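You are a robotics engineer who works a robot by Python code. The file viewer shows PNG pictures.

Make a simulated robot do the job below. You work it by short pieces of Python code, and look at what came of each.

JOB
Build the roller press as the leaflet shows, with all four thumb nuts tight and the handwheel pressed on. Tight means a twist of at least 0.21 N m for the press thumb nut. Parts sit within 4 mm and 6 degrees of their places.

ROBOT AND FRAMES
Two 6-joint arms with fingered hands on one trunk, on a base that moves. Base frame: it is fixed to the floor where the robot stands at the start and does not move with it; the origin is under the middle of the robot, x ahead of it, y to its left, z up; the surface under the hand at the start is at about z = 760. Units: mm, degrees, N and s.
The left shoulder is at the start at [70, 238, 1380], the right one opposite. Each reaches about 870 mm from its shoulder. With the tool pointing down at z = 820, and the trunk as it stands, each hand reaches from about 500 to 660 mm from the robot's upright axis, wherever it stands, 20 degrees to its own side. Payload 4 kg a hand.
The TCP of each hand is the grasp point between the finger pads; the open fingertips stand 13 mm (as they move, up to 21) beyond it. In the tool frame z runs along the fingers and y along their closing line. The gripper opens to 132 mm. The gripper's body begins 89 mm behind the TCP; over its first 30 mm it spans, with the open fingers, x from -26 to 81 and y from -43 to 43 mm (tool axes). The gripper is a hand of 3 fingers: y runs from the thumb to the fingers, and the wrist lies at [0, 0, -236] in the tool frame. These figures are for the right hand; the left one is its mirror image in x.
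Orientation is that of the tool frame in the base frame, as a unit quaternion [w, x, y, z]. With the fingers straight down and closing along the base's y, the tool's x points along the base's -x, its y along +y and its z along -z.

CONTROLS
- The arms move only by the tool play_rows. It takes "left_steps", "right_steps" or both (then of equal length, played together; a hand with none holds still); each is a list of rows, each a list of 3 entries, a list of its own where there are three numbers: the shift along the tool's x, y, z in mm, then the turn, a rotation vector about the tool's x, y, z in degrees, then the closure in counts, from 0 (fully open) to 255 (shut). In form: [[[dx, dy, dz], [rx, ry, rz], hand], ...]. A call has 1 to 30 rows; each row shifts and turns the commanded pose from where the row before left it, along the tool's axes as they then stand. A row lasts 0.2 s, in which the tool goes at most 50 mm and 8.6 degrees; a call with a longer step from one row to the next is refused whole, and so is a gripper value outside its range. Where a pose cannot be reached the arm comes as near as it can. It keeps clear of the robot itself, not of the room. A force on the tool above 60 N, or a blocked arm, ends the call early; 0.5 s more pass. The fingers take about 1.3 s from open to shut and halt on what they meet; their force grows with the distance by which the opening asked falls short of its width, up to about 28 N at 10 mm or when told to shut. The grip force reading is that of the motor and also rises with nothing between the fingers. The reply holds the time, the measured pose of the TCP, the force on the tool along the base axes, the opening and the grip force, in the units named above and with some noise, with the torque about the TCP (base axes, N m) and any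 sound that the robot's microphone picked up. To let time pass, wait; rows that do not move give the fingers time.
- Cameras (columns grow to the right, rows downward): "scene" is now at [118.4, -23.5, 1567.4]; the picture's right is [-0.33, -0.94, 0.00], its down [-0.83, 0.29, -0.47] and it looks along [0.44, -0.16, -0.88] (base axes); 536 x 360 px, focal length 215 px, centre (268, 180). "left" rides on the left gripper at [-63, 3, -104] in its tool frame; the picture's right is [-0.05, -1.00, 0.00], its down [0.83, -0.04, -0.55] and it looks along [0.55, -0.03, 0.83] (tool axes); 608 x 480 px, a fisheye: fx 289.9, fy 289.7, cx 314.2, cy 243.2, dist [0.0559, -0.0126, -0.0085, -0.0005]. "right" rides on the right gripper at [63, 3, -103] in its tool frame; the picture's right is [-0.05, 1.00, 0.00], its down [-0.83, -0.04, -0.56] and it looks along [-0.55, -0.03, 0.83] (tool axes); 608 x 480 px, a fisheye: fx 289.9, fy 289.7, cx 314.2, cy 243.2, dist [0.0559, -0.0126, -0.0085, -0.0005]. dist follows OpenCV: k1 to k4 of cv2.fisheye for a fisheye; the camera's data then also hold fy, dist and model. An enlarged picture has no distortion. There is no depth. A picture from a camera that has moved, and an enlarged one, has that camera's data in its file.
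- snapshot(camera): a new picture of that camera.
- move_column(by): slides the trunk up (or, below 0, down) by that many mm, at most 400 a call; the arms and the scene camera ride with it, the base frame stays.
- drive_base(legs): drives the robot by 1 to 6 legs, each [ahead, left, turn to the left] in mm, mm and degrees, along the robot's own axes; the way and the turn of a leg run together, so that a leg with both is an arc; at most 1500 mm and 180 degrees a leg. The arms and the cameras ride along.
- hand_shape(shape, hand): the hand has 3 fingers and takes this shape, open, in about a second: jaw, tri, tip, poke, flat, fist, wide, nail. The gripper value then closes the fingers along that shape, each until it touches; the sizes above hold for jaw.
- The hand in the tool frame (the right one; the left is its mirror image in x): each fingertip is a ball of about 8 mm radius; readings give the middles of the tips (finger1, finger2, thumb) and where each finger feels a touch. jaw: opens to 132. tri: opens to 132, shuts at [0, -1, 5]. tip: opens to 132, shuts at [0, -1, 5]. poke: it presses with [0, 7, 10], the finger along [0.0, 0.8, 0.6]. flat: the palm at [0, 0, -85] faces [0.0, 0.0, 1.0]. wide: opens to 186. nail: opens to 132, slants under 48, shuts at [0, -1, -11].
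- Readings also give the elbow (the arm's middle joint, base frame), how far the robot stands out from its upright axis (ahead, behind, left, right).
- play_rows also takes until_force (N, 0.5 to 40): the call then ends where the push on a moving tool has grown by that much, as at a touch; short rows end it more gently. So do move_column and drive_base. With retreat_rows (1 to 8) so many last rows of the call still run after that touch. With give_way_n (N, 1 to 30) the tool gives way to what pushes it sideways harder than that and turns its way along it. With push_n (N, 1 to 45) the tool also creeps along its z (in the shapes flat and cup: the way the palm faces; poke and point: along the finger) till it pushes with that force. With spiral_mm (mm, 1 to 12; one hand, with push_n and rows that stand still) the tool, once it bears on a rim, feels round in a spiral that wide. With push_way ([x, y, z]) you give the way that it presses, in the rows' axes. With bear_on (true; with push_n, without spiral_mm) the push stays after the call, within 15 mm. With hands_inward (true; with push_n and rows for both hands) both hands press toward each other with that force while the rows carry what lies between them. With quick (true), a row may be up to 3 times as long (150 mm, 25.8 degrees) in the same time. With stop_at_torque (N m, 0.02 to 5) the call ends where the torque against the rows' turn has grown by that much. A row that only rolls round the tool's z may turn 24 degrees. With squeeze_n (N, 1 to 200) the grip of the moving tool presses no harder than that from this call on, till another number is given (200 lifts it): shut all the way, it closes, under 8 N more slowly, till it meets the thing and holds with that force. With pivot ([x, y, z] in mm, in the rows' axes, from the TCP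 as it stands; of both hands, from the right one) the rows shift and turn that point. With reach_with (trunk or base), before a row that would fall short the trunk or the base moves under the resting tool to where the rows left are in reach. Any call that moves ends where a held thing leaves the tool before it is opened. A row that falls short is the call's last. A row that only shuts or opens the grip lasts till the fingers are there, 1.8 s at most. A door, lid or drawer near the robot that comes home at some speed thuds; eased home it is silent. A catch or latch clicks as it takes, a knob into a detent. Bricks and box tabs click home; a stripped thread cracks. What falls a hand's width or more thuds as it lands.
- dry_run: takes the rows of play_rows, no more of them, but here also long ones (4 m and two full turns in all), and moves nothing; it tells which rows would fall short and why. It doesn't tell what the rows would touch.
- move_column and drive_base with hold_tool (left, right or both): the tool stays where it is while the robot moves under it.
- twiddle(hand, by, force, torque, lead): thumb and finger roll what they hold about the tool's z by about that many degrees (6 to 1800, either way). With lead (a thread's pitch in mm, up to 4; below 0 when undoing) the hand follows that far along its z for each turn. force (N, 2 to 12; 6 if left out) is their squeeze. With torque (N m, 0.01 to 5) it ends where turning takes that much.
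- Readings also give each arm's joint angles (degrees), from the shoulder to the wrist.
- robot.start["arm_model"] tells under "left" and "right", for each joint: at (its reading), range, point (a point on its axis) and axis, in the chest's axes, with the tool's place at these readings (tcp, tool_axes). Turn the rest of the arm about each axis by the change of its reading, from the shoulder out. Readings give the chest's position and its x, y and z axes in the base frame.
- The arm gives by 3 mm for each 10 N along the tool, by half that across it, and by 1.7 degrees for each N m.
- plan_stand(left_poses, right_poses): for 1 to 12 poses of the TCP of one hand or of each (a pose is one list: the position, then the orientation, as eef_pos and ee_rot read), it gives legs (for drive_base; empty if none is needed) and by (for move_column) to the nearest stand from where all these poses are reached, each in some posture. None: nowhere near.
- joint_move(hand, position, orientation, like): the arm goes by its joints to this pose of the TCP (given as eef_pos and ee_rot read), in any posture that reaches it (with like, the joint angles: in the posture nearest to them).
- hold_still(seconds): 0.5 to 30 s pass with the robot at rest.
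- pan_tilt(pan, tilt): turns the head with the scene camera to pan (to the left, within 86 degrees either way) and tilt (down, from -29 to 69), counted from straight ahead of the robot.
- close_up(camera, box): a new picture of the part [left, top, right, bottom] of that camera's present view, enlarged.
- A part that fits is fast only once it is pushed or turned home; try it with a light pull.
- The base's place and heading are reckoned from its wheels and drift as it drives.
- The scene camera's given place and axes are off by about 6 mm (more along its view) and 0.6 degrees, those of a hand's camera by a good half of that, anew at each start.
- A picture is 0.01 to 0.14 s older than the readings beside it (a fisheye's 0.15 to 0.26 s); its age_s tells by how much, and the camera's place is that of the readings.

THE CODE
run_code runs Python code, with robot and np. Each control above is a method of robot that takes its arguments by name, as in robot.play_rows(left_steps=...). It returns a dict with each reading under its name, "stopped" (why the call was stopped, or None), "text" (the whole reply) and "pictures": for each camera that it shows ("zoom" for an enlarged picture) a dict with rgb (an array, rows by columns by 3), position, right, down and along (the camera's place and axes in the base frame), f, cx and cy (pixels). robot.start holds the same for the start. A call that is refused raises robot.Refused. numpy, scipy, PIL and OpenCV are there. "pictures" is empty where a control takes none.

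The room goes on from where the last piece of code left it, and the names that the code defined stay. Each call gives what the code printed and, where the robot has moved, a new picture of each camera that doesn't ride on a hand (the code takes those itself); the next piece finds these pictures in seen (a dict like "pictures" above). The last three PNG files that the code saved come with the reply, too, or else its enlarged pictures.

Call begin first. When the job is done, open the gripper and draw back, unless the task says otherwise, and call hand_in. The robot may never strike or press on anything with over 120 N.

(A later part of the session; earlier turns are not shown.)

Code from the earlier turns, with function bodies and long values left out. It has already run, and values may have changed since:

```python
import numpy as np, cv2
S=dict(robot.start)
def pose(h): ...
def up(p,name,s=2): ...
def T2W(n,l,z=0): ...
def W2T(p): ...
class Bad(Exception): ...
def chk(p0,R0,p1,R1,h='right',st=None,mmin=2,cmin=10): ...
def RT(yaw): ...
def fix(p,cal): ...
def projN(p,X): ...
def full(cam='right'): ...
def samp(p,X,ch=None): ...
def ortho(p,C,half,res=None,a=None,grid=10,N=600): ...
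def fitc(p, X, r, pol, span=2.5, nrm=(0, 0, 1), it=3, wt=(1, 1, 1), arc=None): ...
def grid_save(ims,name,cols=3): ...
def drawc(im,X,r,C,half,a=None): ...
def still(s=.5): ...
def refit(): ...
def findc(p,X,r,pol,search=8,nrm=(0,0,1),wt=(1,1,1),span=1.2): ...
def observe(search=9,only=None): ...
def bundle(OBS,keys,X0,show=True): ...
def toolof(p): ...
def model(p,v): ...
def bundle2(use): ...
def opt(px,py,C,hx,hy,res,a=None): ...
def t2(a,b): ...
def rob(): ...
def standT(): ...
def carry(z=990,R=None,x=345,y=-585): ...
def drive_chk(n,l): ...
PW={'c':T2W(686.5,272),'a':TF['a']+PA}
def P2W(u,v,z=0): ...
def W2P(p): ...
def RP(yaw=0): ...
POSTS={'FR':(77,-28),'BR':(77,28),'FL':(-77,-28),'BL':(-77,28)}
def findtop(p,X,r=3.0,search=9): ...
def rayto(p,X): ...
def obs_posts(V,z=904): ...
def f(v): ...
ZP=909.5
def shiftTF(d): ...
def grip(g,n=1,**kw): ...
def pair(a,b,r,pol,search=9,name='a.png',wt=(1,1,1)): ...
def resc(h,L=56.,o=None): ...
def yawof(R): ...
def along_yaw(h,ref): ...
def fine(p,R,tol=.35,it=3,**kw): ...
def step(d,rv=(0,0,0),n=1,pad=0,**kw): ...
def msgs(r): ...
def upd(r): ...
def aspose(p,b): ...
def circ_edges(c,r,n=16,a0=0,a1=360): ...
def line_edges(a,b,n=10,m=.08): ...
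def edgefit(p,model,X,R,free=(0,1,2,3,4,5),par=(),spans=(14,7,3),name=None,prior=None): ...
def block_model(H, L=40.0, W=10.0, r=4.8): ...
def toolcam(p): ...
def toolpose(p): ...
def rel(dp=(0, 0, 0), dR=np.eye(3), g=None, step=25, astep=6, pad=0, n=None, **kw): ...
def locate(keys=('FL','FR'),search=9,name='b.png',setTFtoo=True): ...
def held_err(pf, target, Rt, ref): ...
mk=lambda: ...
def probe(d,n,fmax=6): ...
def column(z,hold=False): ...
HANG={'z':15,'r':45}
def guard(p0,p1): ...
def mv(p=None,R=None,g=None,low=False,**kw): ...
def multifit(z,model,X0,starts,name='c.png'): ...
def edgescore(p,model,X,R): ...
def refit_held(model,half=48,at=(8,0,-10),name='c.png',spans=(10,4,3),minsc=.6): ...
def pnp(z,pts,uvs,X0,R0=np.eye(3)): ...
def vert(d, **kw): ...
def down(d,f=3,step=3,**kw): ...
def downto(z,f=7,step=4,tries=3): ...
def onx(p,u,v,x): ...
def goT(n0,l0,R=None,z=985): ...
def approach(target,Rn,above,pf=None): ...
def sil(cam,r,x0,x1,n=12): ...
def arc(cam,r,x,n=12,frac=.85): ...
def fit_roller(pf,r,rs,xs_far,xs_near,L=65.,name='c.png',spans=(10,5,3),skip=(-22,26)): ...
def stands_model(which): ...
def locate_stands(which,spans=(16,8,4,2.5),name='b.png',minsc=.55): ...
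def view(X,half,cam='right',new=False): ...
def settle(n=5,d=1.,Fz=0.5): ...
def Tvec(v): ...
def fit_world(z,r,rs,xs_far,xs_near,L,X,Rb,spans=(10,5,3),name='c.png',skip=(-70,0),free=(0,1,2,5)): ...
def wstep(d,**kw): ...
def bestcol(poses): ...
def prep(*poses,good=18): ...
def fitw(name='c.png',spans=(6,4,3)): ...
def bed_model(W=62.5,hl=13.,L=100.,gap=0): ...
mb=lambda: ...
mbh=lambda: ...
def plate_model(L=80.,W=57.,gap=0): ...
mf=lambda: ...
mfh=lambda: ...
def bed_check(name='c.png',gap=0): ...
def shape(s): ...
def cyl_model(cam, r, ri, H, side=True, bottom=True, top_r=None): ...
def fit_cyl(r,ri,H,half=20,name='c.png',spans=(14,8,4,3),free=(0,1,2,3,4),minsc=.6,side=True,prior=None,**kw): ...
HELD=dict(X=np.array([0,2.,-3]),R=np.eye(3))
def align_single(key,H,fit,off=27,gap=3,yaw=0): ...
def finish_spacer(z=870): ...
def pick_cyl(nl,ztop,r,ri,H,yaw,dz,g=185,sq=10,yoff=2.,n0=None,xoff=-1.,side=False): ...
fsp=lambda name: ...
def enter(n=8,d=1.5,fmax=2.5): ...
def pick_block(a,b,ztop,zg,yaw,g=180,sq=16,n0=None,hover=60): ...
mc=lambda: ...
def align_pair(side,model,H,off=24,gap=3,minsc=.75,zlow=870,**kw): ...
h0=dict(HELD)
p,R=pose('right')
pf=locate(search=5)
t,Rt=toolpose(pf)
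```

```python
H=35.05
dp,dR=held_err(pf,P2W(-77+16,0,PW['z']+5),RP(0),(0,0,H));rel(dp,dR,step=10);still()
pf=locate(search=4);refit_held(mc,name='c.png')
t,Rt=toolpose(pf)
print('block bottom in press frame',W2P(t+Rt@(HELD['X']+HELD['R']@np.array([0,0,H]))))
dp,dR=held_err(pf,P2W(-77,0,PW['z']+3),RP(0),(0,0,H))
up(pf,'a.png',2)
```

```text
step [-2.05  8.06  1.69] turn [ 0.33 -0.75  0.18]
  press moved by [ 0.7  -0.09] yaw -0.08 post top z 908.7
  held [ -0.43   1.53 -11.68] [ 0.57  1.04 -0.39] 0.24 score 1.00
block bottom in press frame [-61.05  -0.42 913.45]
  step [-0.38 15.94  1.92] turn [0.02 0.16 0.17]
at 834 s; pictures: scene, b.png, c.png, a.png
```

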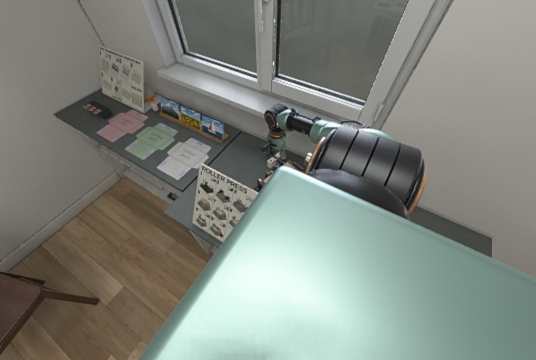

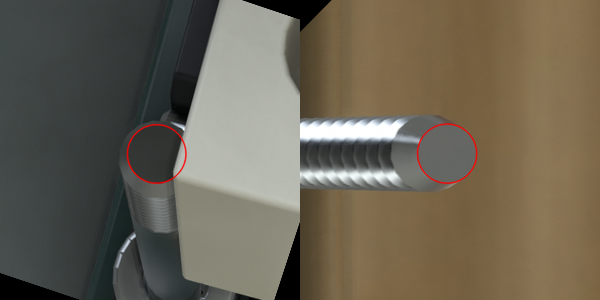

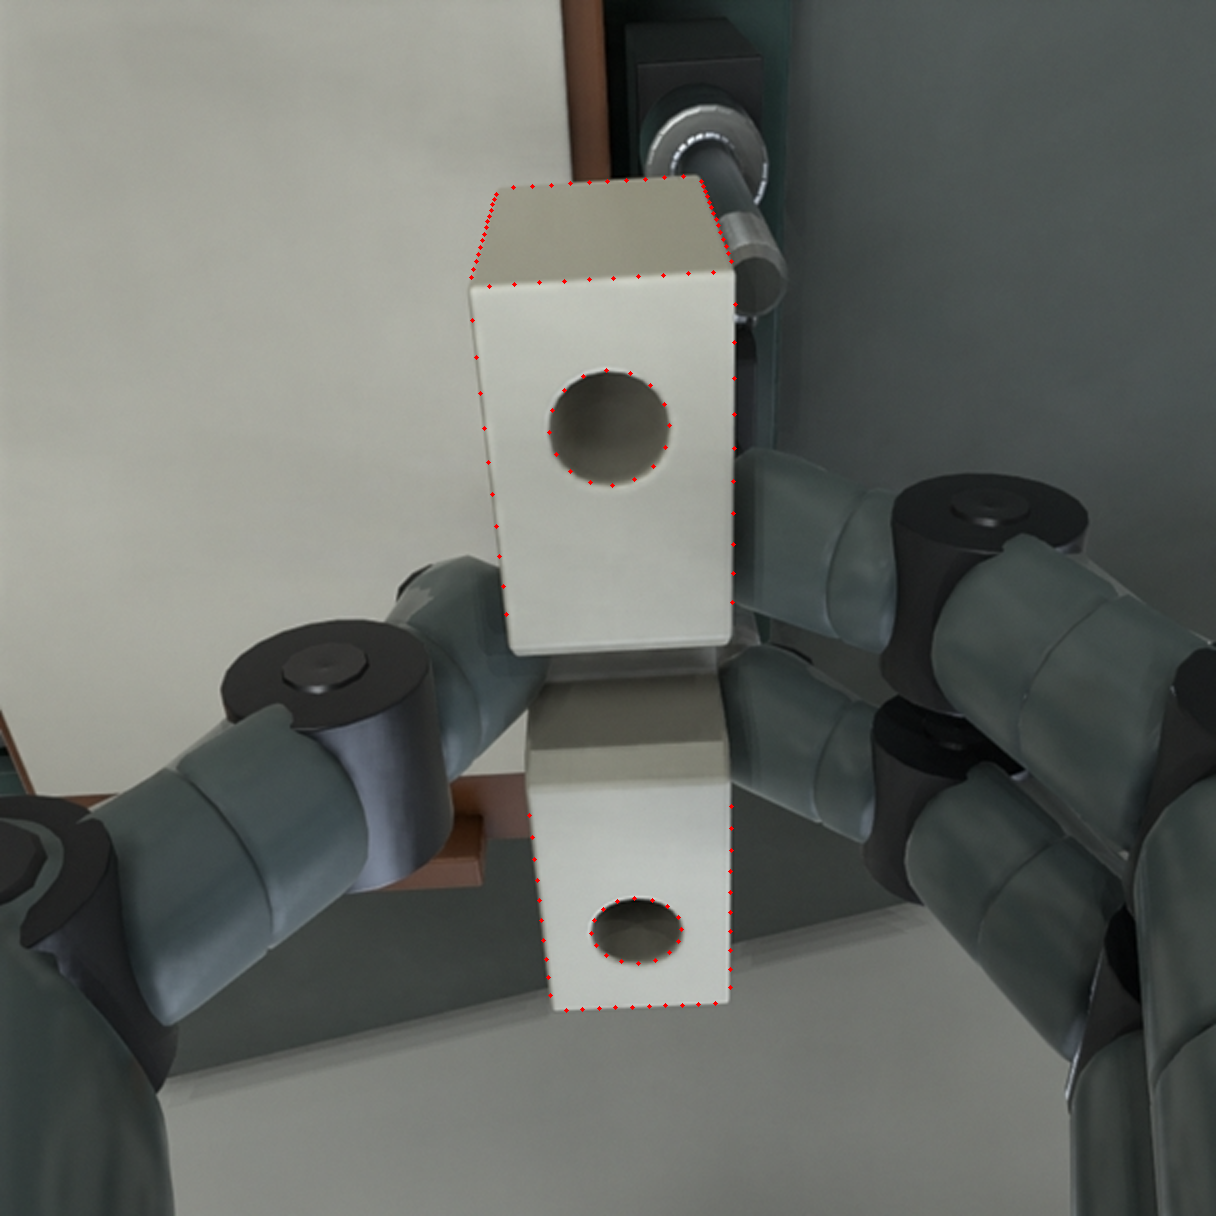

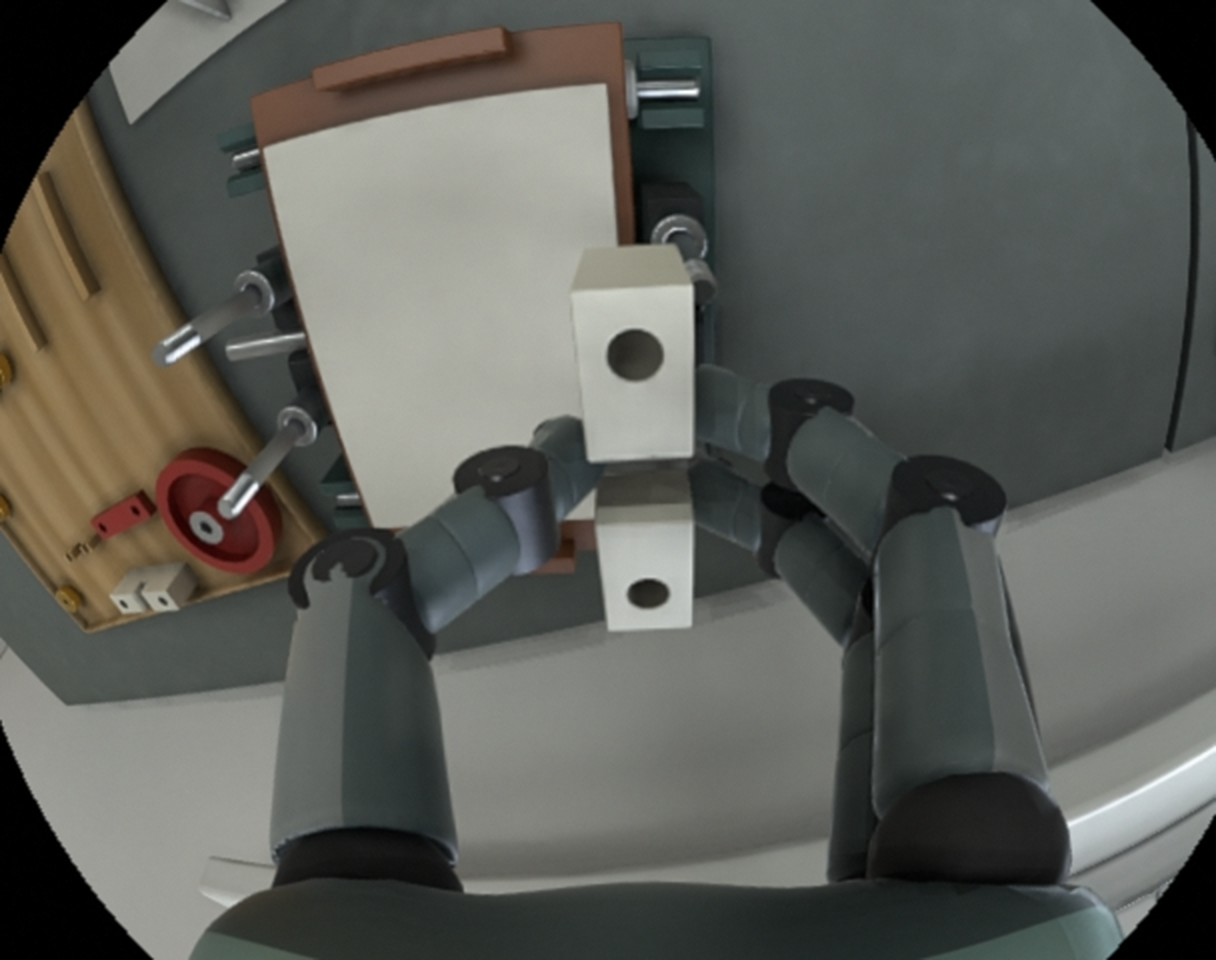

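```python
rel(dp,dR,step=8);still()
pf=full();t,Rt=toolpose(pf)
print('block bottom in press frame',W2P(t+Rt@(HELD['X']+HELD['R']@np.array([0,0,H]))))
for k in ('FR','BR'):
    X=P2W(*POSTS[k],PW['z']);p=view(X,17)
    c,rr,sc=findtop(p,X,2.93,5);print(k,W2P(c),rr,sc)
print(enter(8,1.5,3.0))
```

```text
block bottom in press frame [-76.76   0.54 911.79]
FR [ 77.65 -27.86 908.7 ] 2.9884113057250645 0.5911809802055359
BR [ 77.25  28.21 908.7 ] 2.986345543303381 0.47743645310401917
z 932.8 [-0.21  0.04  0.44]; z 931.8 [0.06 0.12 0.33]; z 930.7 [-0.24  0.12  0.6 ]; z 929.0 [ 0.1  -0.25  0.55]; z 926.4 [ 0.03 -0.4   0.73]; z 925.4 [-0.14 -0.02  0.78]; z 924.4 [-0.06 -0.18  0.94]; z 923.4 [-0.11 -0.13  0.51]; 
True
at 843 s; pictures: scene, 1272_zoom.png, 1273_zoom.png
```

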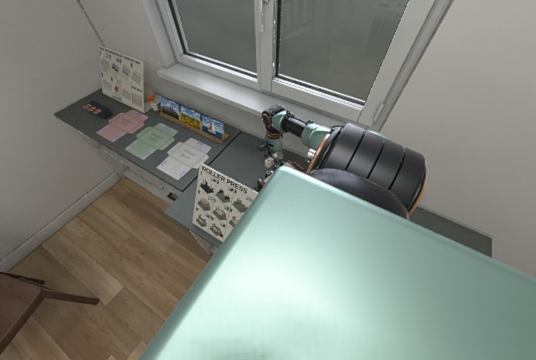

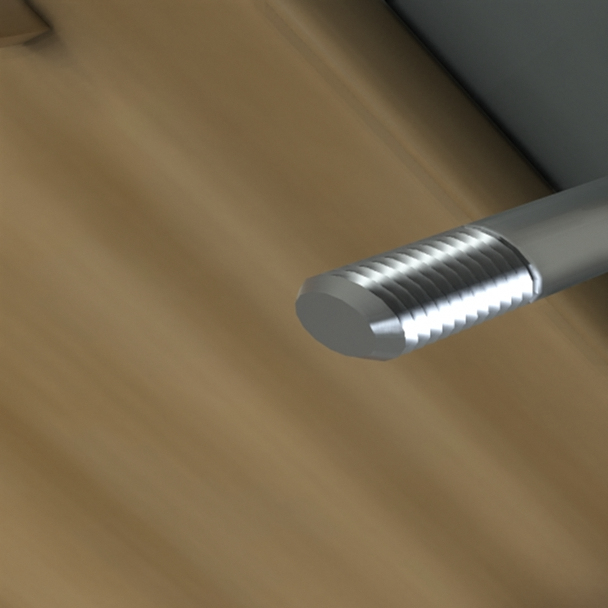

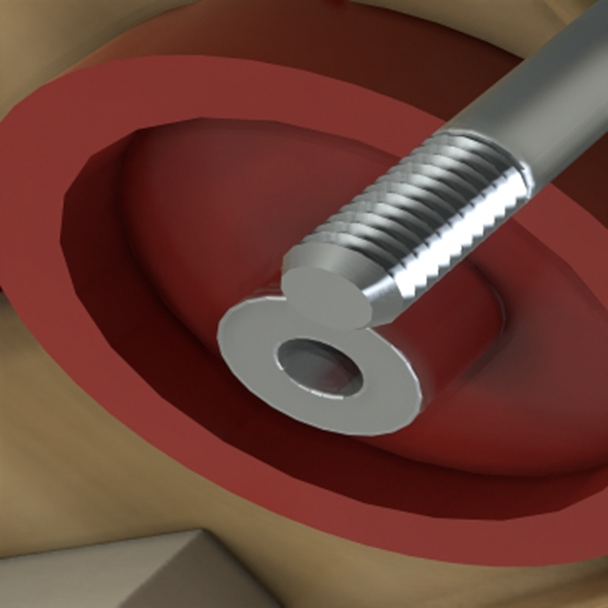

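```python
down(44,3.5,4)
if not S['stopped']:
    settle(7,1.2,1.0)
pf=full();up(pf,'a.png',2)
```

```text
right t 845.4 pos [781.5  81.9 879.7] yaw -36.6 z [0.019, -0.006, -1.0] F [0.4, 0.6, -1.4] T [-0.01, -0.02, 0.02] w 16.1 gf 16.6 stop None
z 877.9 [-0.24, 0.02, -0.5] [0.04, -0.02, 0.04]
z 877.6 [-0.38, -0.71, -0.31] [0.04, -0.01, 0.02]
z 876.3 [-0.08, -0.38, -0.69] [-0.01, 0.01, -0.01]
z 873.7 [-0.12, 0.08, -0.19] [0.01, 0.0, -0.01]
z 873.3 [0.1, -0.54, 0.49] [-0.02, -0.04, 0.01]
z 872.4 [-0.47, 0.15, 2.52] [0.02, -0.03, 0.03]
at 851 s; pictures: scene, a.png
```

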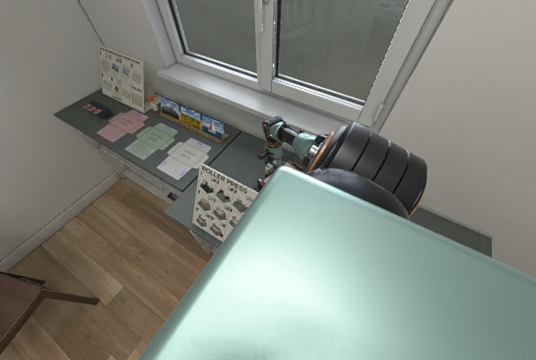

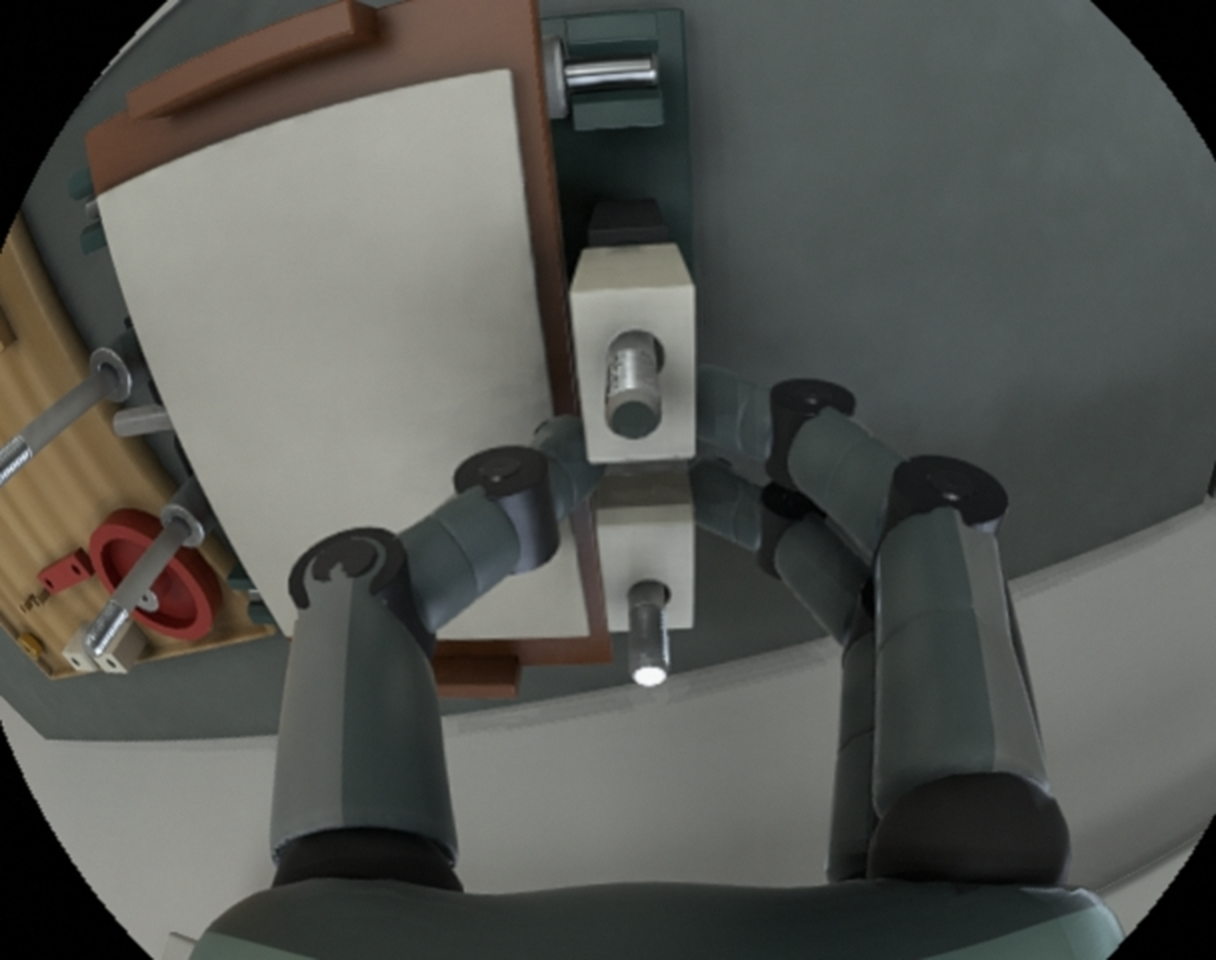

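```python
vert(-0.7,pad=1);grip(185,n=2);vert(-70);still();pf=full();up(pf,'a.png',2)
HANG.update(z=15,r=45)
pick_block((788.4,-73.8),(779.5,-128.2),800.5,790,-100,n0=85)
refit_held(mc,spans=(24,12,5,3))
```

```text
grip 185 w 35.0 gf 0.1 tips [[12.0, 25.9, 6.2], [-12.5, 26.6, 5.1], [0.5, -26.9, 3.3]]
right t 856.0 pos [780.7  80.4 985.9] yaw -36.6 z [0.02, -0.004, -1.0] F [0.8, -0.8, 0.3] T [0.04, -0.05, 0.01] w 35.0 gf 0.0 stop None
right t 859.0 pos [731.4  52.8 986.4] yaw -120.9 z [0.002, 0.008, -1.0] F [-0.3, -0.3, 0.0] T [0.03, 0.0, 0.01] w 35.0 gf 0.2 stop None
stand [  82.5  -437.39] 90.9 t 861.9 None
  trunk (np.float64(13.295724201069728), 1450) now -99
  trunk (np.float64(14.118661370537584), 1350) now -99
  hole [786.62 -75.57 800.5 ] 4.74 0.035
  hole [ 778.26 -130.4   800.5 ] 4.73 0.033
  spacing 55.47
  centre [ 782.3  -103.58  798.92]
right t 870.9 pos [ 693.9 -357.7  790.5] yaw -119.5 z [0.006, -0.003, -1.0] F [0.6, 1.4, 3.3] T [-0.02, -0.09, -0.01] w 38.7 gf 0.0 stop None
grip 255 w 15.7 gf 16.6 tips [[11.5, 16.8, 6.3], [-12.3, 15.9, 4.1], [0.1, -14.5, 4.3]]
[[12.4, 11.9, 5.1], [-11.4, 10.8, 4.1], [-0.1, -9.2, 4.0]]
right t 875.6 pos [ 693.  -358.   858.1] yaw -119.3 z [0.003, -0.005, -1.0] F [-0.2, -0.5, 0.7] T [0.0, 0.0, 0.01] w 15.6 gf 15.9 stop None
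  held [ -1.13   2.03 -11.71] [1.71 0.63 1.07] 0.21 score 1.00
at 876 s; pictures: scene, a.png, b.png, c.png
```

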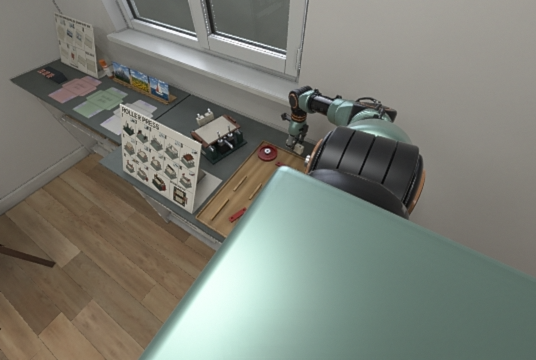

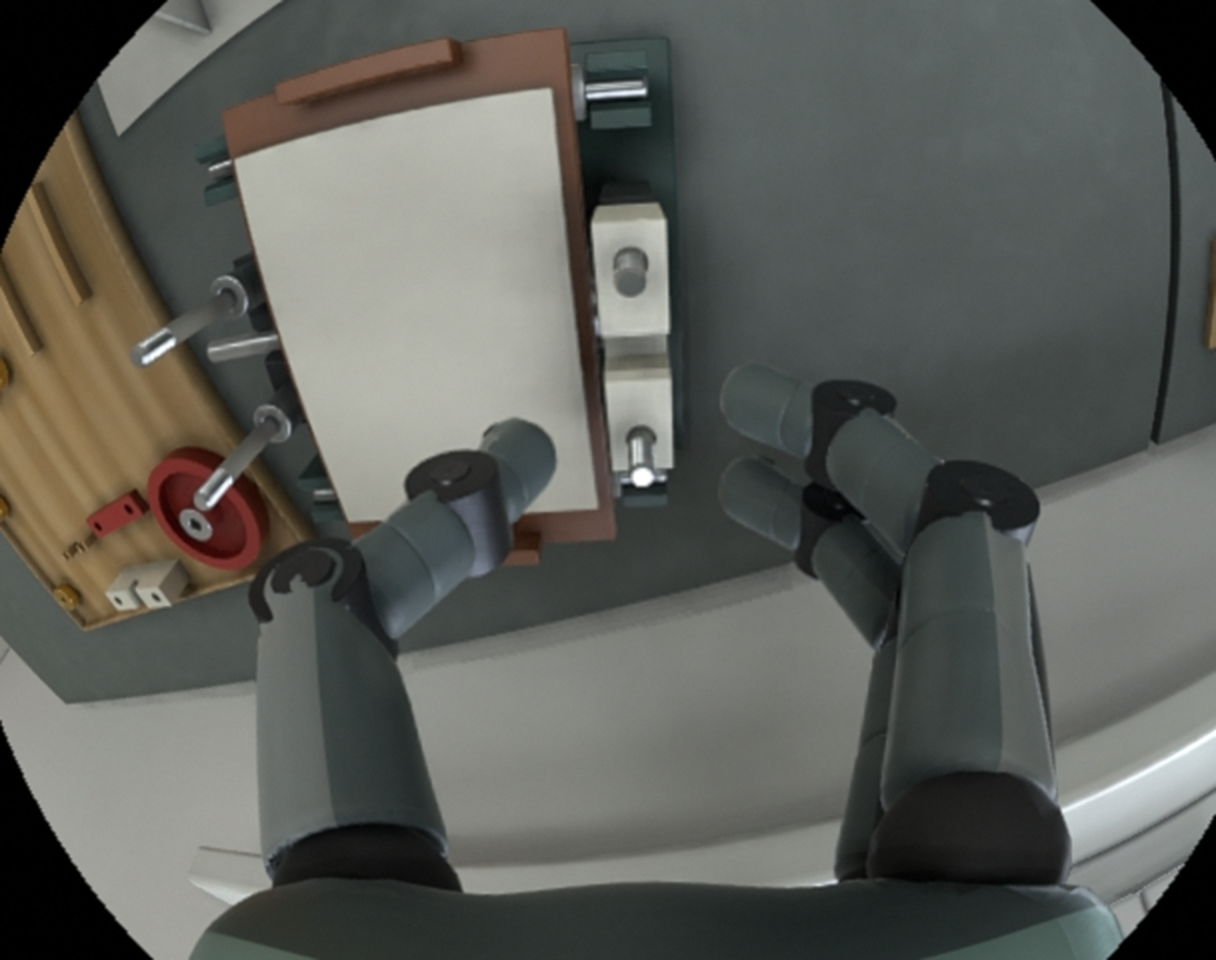

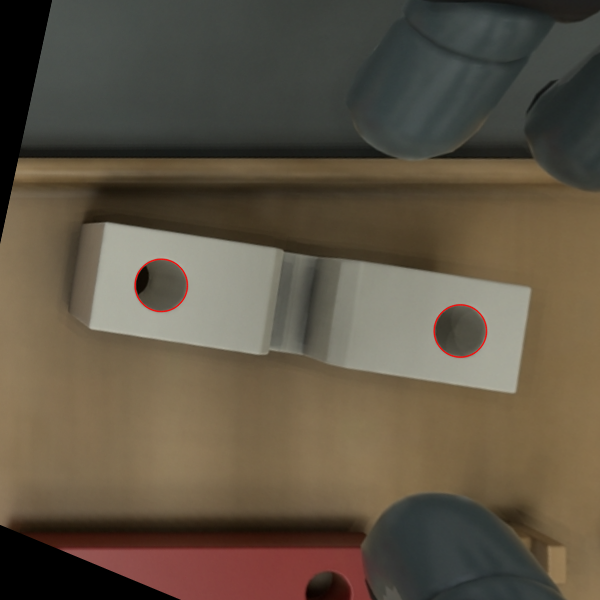

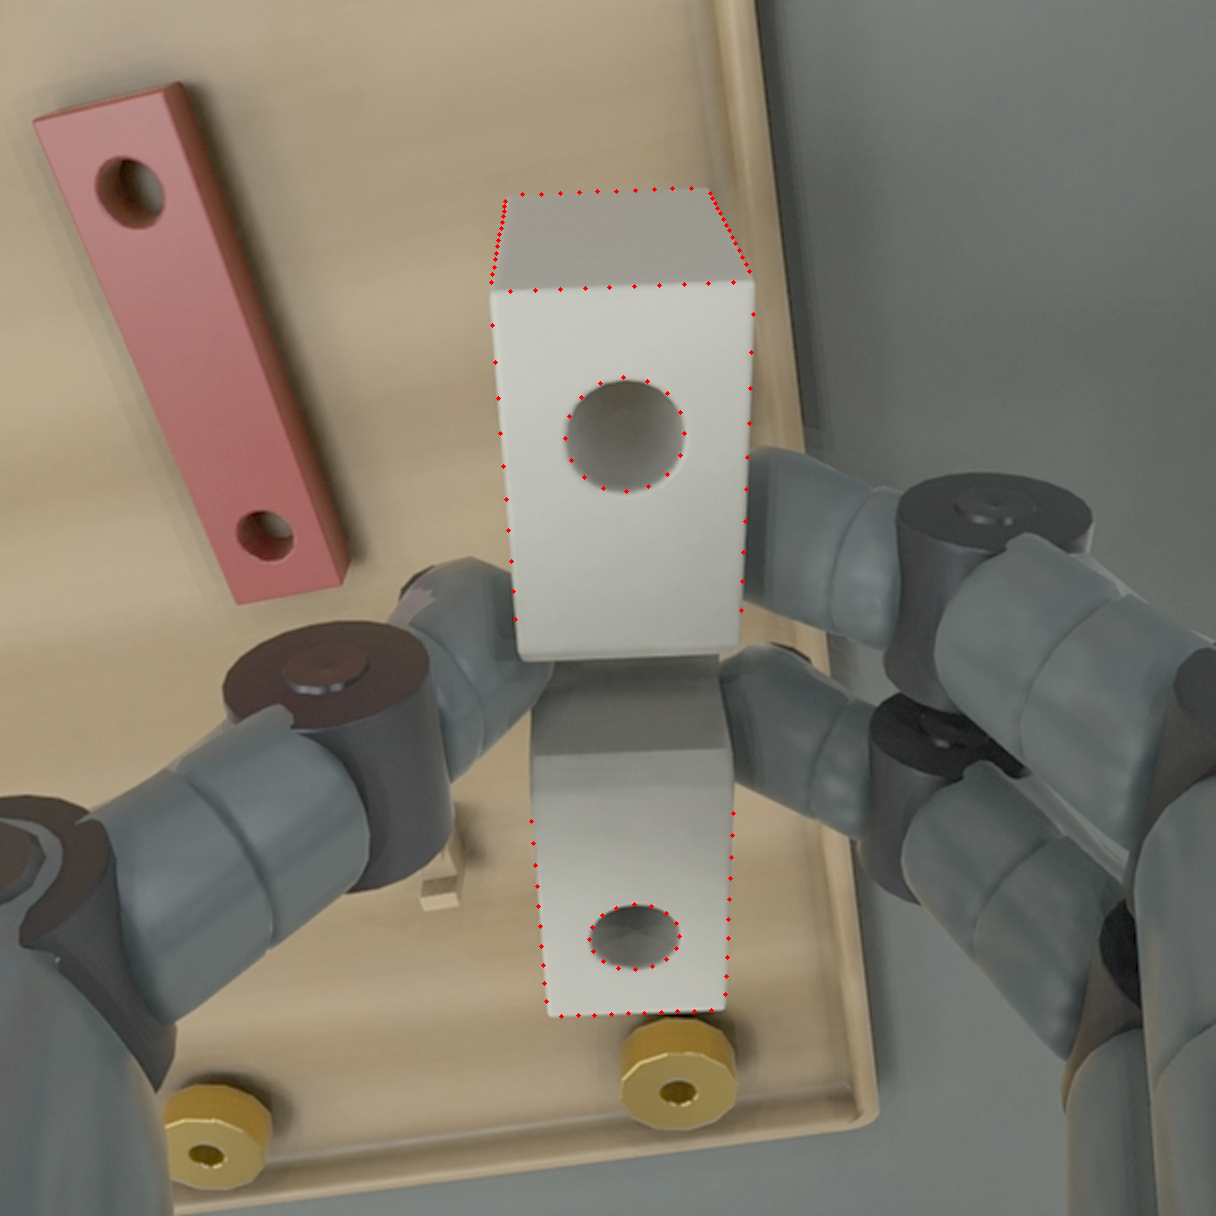

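```python
def align_pair2(side,model,H,off=24,off2=18,gap=3,minsc=.75,zlow=870,**kw):
    u=77*side;HANG.update(z=max(15,H+HELD['X'][2]+1),r=45)
    Rn=RP(0)@HELD['R'].T;tn=lambda X:X-Rn@(HELD['X']+HELD['R']@np.array([0,0,H]))
    ex=max(0,14-H-HELD['X'][2])
    a=tn(P2W(u-side*32,0,ZP+14+ex));b=np.r_[tn(P2W(u,0,0))[:2],zlow]
    p,R=pose('right')
    if p[2]>a[2]+20: mv(np.r_[p[:2],a[2]+10],Rn,quiet=True)
    prep((a,Rn),(b,Rn));mv(a,Rn);still()
    pf=locate();refit_held(model,name=None,minsc=minsc,**kw)
    dp,dR=held_err(pf,P2W(u-side*off,0,PW['z']+5+ex),RP(0),(0,0,H));rel(dp,dR);still()
    pf=locate(search=4);refit_held(model,name=None,minsc=minsc,**kw)
    dp,dR=held_err(pf,P2W(u-side*off2,0,PW['z']+4+ex),RP(0),(0,0,H));rel(dp,dR,step=6);still()
    pf=locate(search=4);refit_held(model,name='c.png',minsc=minsc,**kw)
    dp,dR=held_err(pf,P2W(u,0,PW['z']+gap+ex),RP(0),(0,0,H))
    return dp,dR
HANG.update(z=26,r=45)
goT(95,-190,RP(0))
dp,dR=align_pair2(1,mc,35.05)
```

```text
right t 880.4 pos [ 586.2 -297.1  985.2] yaw -35.9 z [-0.006, 0.002, -1.0] F [-0.3, -1.5, -1.0] T [0.01, 0.0, -0.02] w 15.6 gf 15.6 stop None
stand [  96.93 -190.61] 90.7 t 882.8 None
right t 884.5 pos [704.5 -19.9 947. ] yaw -35.3 z [0.029, 0.018, -0.999] F [0.4, 0.3, -0.6] T [-0.04, 0.0, 0.02] w 15.7 gf 15.9 stop None
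  press moved by [1.68 3.11] yaw -0.35 post top z 907.7
  held [ -1.41   1.99 -11.75] [1.56 0.73 1.05] 0.23 score 1.00
  step [-4.5  -8.99 10.5 ] turn [ 0.1   0.08 -0.04]
  press moved by [-0.6   0.39] yaw 0.01 post top z 909.0
  held [ -1.39   1.99 -11.77] [1.63 0.74 1.05] 0.03 score 1.00
  step [ 0.38 -6.37  0.7 ] turn [ 0.04 -0.05  0.03]
  press moved by [-0.09  0.61] yaw 0.00 post top z 909.1
  held [ -1.39   1.98 -11.77] [1.6  0.74 1.05] 0.22 score 1.00
  step [  0.33 -18.11   1.33] turn [ 0.04 -0.01  0.01]
at 888 s; pictures: scene, b.png, c.png
```

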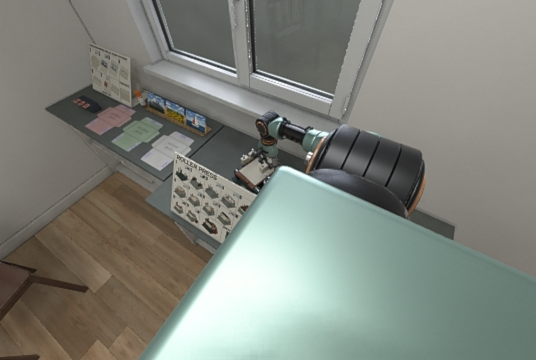

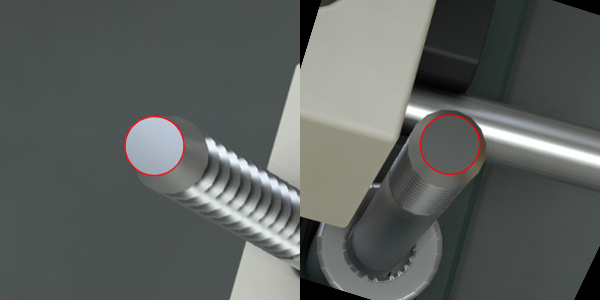

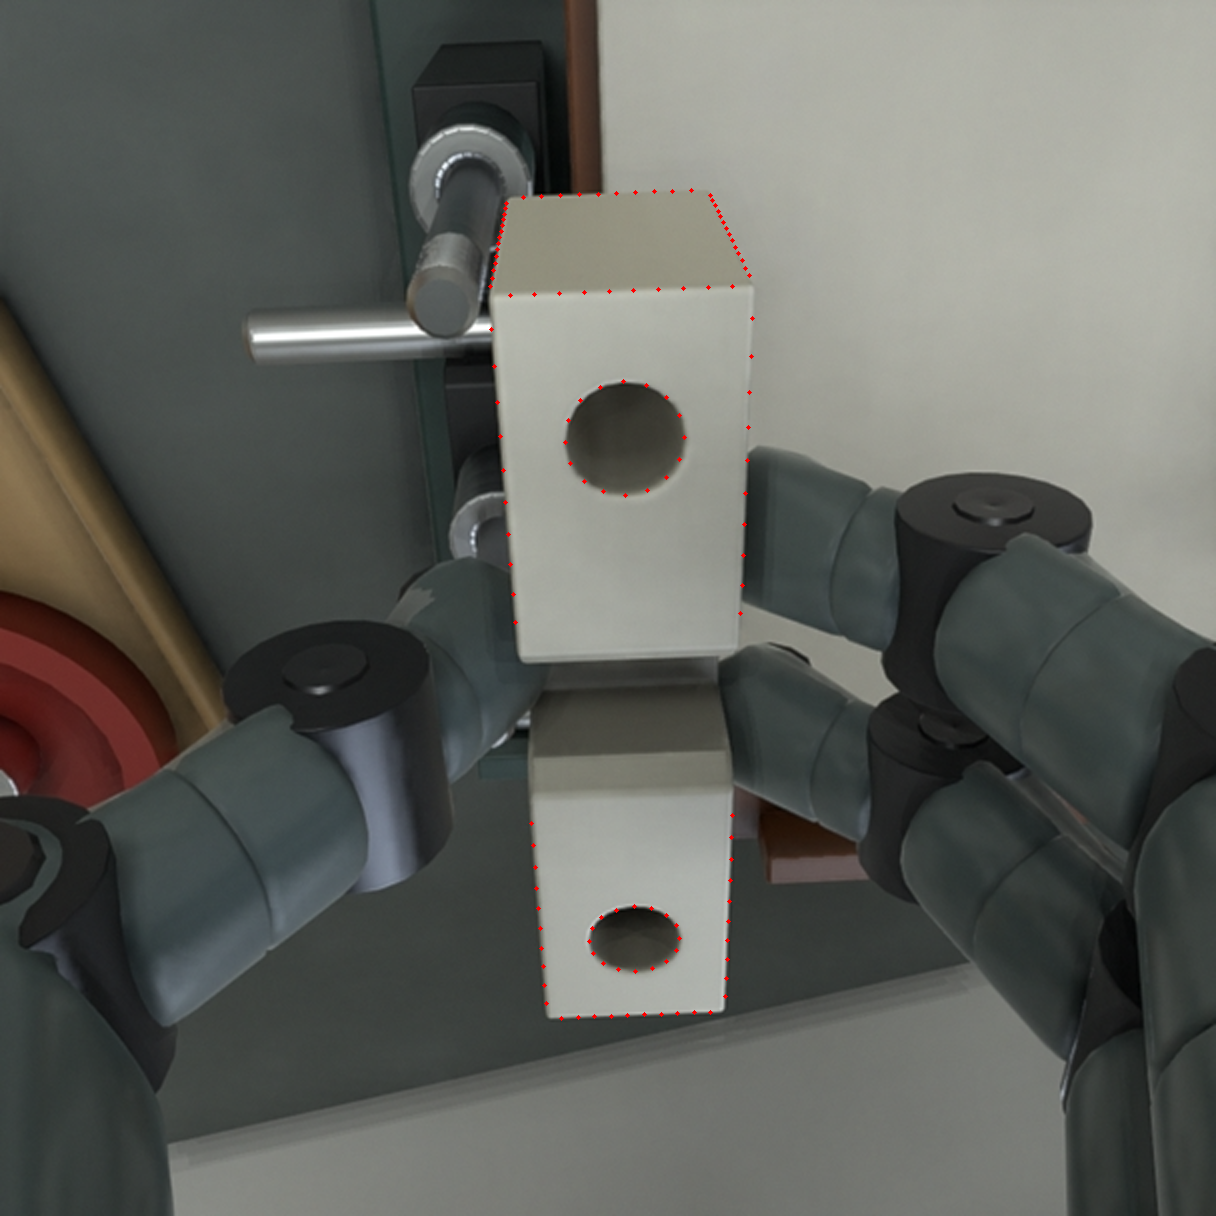

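```python
rel(dp,dR,step=8);still()
ok=enter(8,1.5,3.0);print(ok)
if ok:
    p,_=pose('right');down(p[2]-879,3.5,4)
    if not S['stopped']: settle(8,1.2,1.0)
pf=full();up(pf,'a.png',2)
```

```text
z 932.0 [0.12 0.09 0.94]; z 931.8 [-0.21  0.19  0.64]; z 928.9 [-0.13  0.04  0.81]; z 927.3 [0.11 0.14 0.56]; z 925.6 [ 0.21 -0.34  0.72]; z 925.4 [-0.02 -0.11  0.51]; z 923.2 [0.03 0.01 0.73]; z 920.7 [ 0.1  -0.03  0.55]; 
True
right t 899.2 pos [690.8 -48.3 879.5] yaw -35.2 z [0.029, 0.018, -0.999] F [-0.5, 0.4, -0.9] T [-0.03, -0.02, -0.02] w 15.5 gf 16.1 stop None
z 878.8 [0.01, 0.37, -0.62] [0.0, -0.01, 0.0]
z 877.2 [-0.27, 0.28, -0.49] [-0.03, 0.01, -0.04]
z 876.5 [-0.51, 0.44, -1.08] [0.01, 0.03, -0.02]
z 874.6 [-0.43, 0.46, -0.57] [0.0, -0.01, 0.02]
z 874.2 [-0.41, 0.55, -0.5] [0.01, 0.0, 0.02]
z 873.0 [0.06, -0.11, 2.46] [0.01, 0.02, -0.02]
at 905 s; pictures: scene, a.png
```

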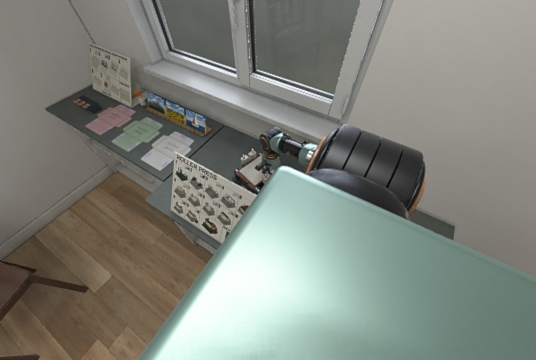

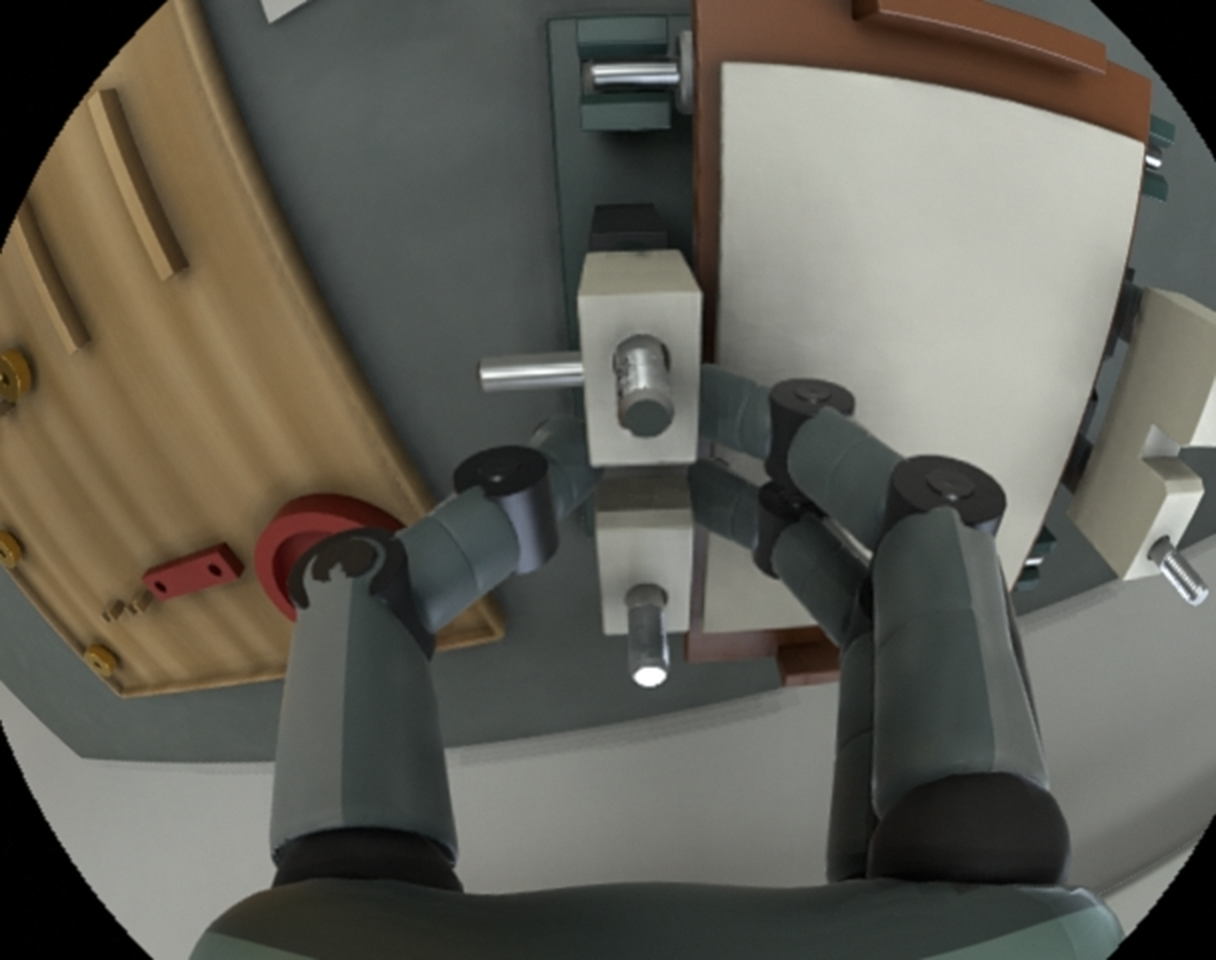

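```python
vert(-0.7,pad=1);grip(185,n=2);vert(-70);still();pf=full();up(pf,'a.png',1.5)
HANG.update(z=15,r=45)
goT(60,-480,RT(0))
tg=T2W(424.5,-245,789);Rn=RT(0)
mid=np.r_[tg[:2],920];prep((mid,Rn),good=8);mv(mid,Rn,g=165,quiet=True)
a=np.r_[tg[:2],865];prep((a,Rn),(tg,Rn));mv(a,Rn);still()
pf=full();up(pf,'b.png',2);print(S['chest position'],S['right_joints'] if 'right_joints' in S else [k for k in S])
```

```text
grip 185 w 35.4 gf 0.0 tips [[12.2, 26.8, 5.0], [-11.4, 25.9, 4.1], [-0.1, -27.0, 3.9]]
right t 909.7 pos [688.7 -47.2 986.4] yaw -35.2 z [0.026, 0.017, -1.0] F [0.4, -0.2, 0.7] T [0.03, 0.03, 0.04] w 35.4 gf 0.0 stop None
right t 910.7 pos [689.  -76.5 985.7] yaw -20.9 z [0.002, -0.0, -1.0] F [1.0, 1.0, -1.0] T [0.0, -0.02, -0.03] w 35.4 gf 0.0 stop None
stand [  56.8 -480.8] 89.6 t 913.6 None
right t 916.4 pos [ 305.6 -366.5  863.1] yaw -20.9 z [-0.001, 0.006, -1.0] F [-0.1, -0.6, 0.6] T [0.0, -0.01, -0.01] w 46.0 gf 0.1 stop None
[-120.2, -455.9, 1488.0] ['stopped', 'text', 't', 'left_eef_pos', 'left_ee_rot', 'left_wrist_force', 'left_ft_torque', 'left_width', 'left_grip_force', 'left_shape', 'left_fingertips', 'left_joint angles', 'left_elbow', 'right_eef_pos', 'right_ee_rot', 'right_wrist_force', 'right_ft_torque', 'right_width', 'right_grip_force', 'right_shape', 'right_fingertips', 'right_joint angles', 'right_elbow', 'trunk travel left (down, up)', 'robot x, y, heading', 'stands out', 'chest position', 'chest axes', 'head pan, tilt', 'pictures', 'arm_model', "left joints allow a turn about the tool's z of", 'left hand out of reach, approached as far as the arm can', "right joints allow a turn about the tool's z of", 'stopped in row 4 (right hand)', 'stopped in row 10 (right hand)', 'stopped in row 13 (right hand)', 'stopped in row 8 (right hand)', 'left_mean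 force', 'right_mean force']
at 917 s; pictures: scene, a.png, b.png
```

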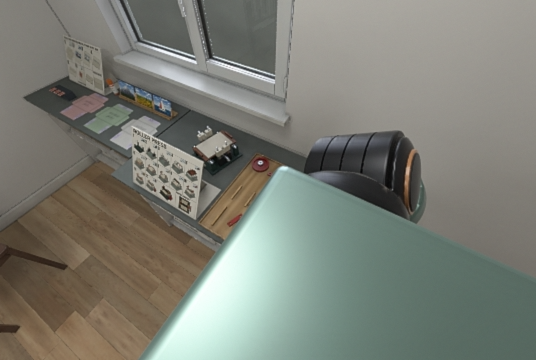

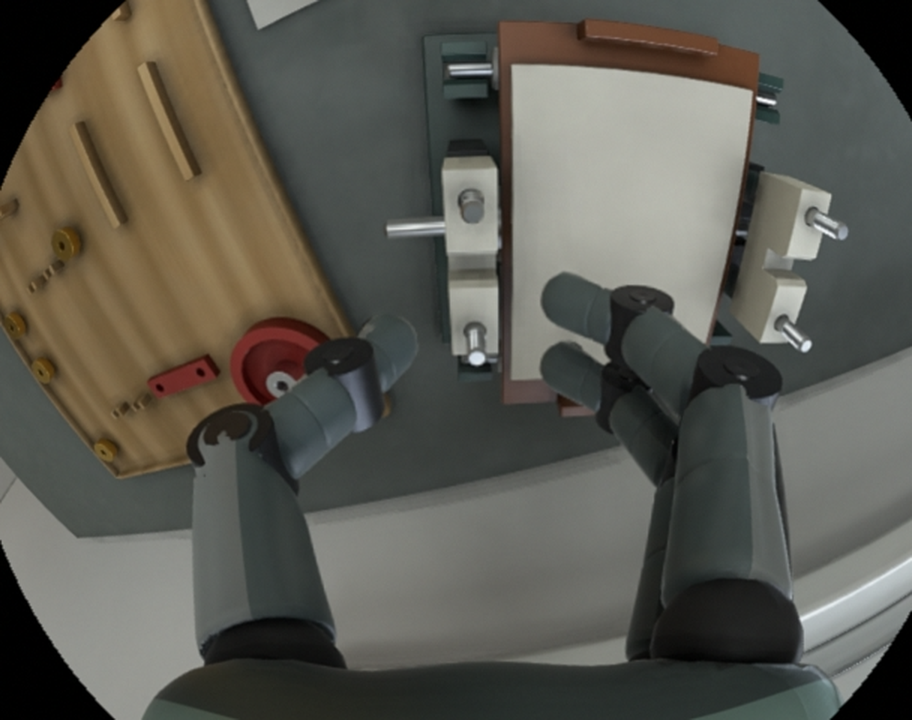

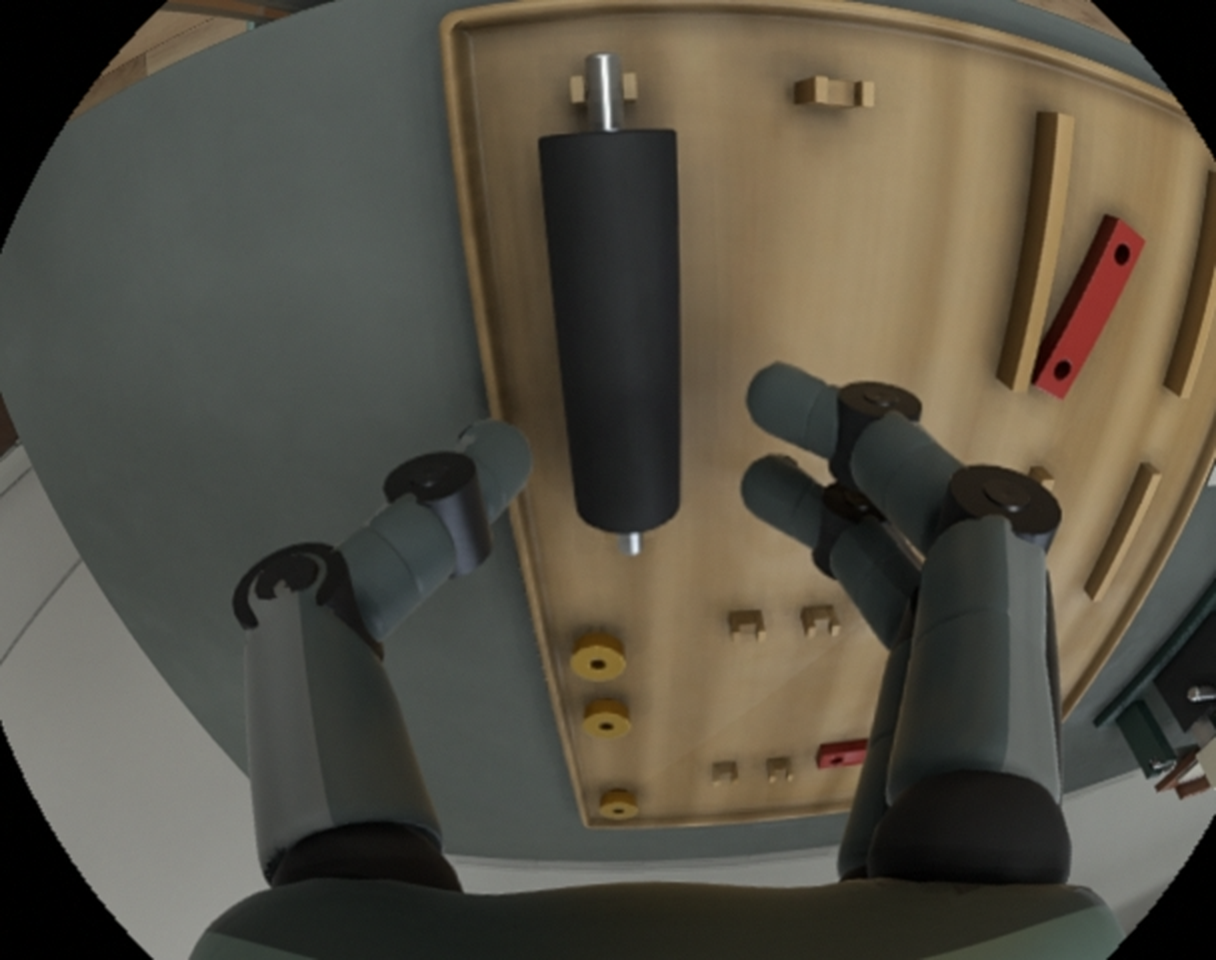

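```python
z=view(T2W(405,-245,789),85)
X,Rb=fit_world(z,20,5,None,(66,86),64.2,T2W(424.5,-245,789),RT(0),spans=(24,12,5,3),skip=(-60,-50),free=(0,1,5))
print(W2T(X))
X2,Rb2=fit_world(z,20,5,None,(66,86),64.2,X,Rb,spans=(5,3),skip=(-60,-50),free=(0,1,2,5))
for nl in [(586,-253),(645,-255),(765,-250)]:
    Xn=T2W(*nl,782);p=view(Xn,30);c,rr,e=findc(p,Xn,4.2,1,11);print('nut',W2T(c),rr,e)
```

```text
roller at [ 421.67 -248.55  789.  ] yaw -0.07 score 0.99
[ 421.67 -248.55  789.  ]
  roller at [ 421.65 -248.52  789.45] yaw -0.07 score 0.99
nut [ 575.76 -258.57  782.  ] 4.304161765656747 0.11776135792403765
nut [ 634.03 -256.88  782.  ] 4.408683187998542 0.184956078518552
nut [ 763.2  -252.52  782.  ] 3.877681333350225 0.12737505139617042
at 917 s; pictures: c.png
```

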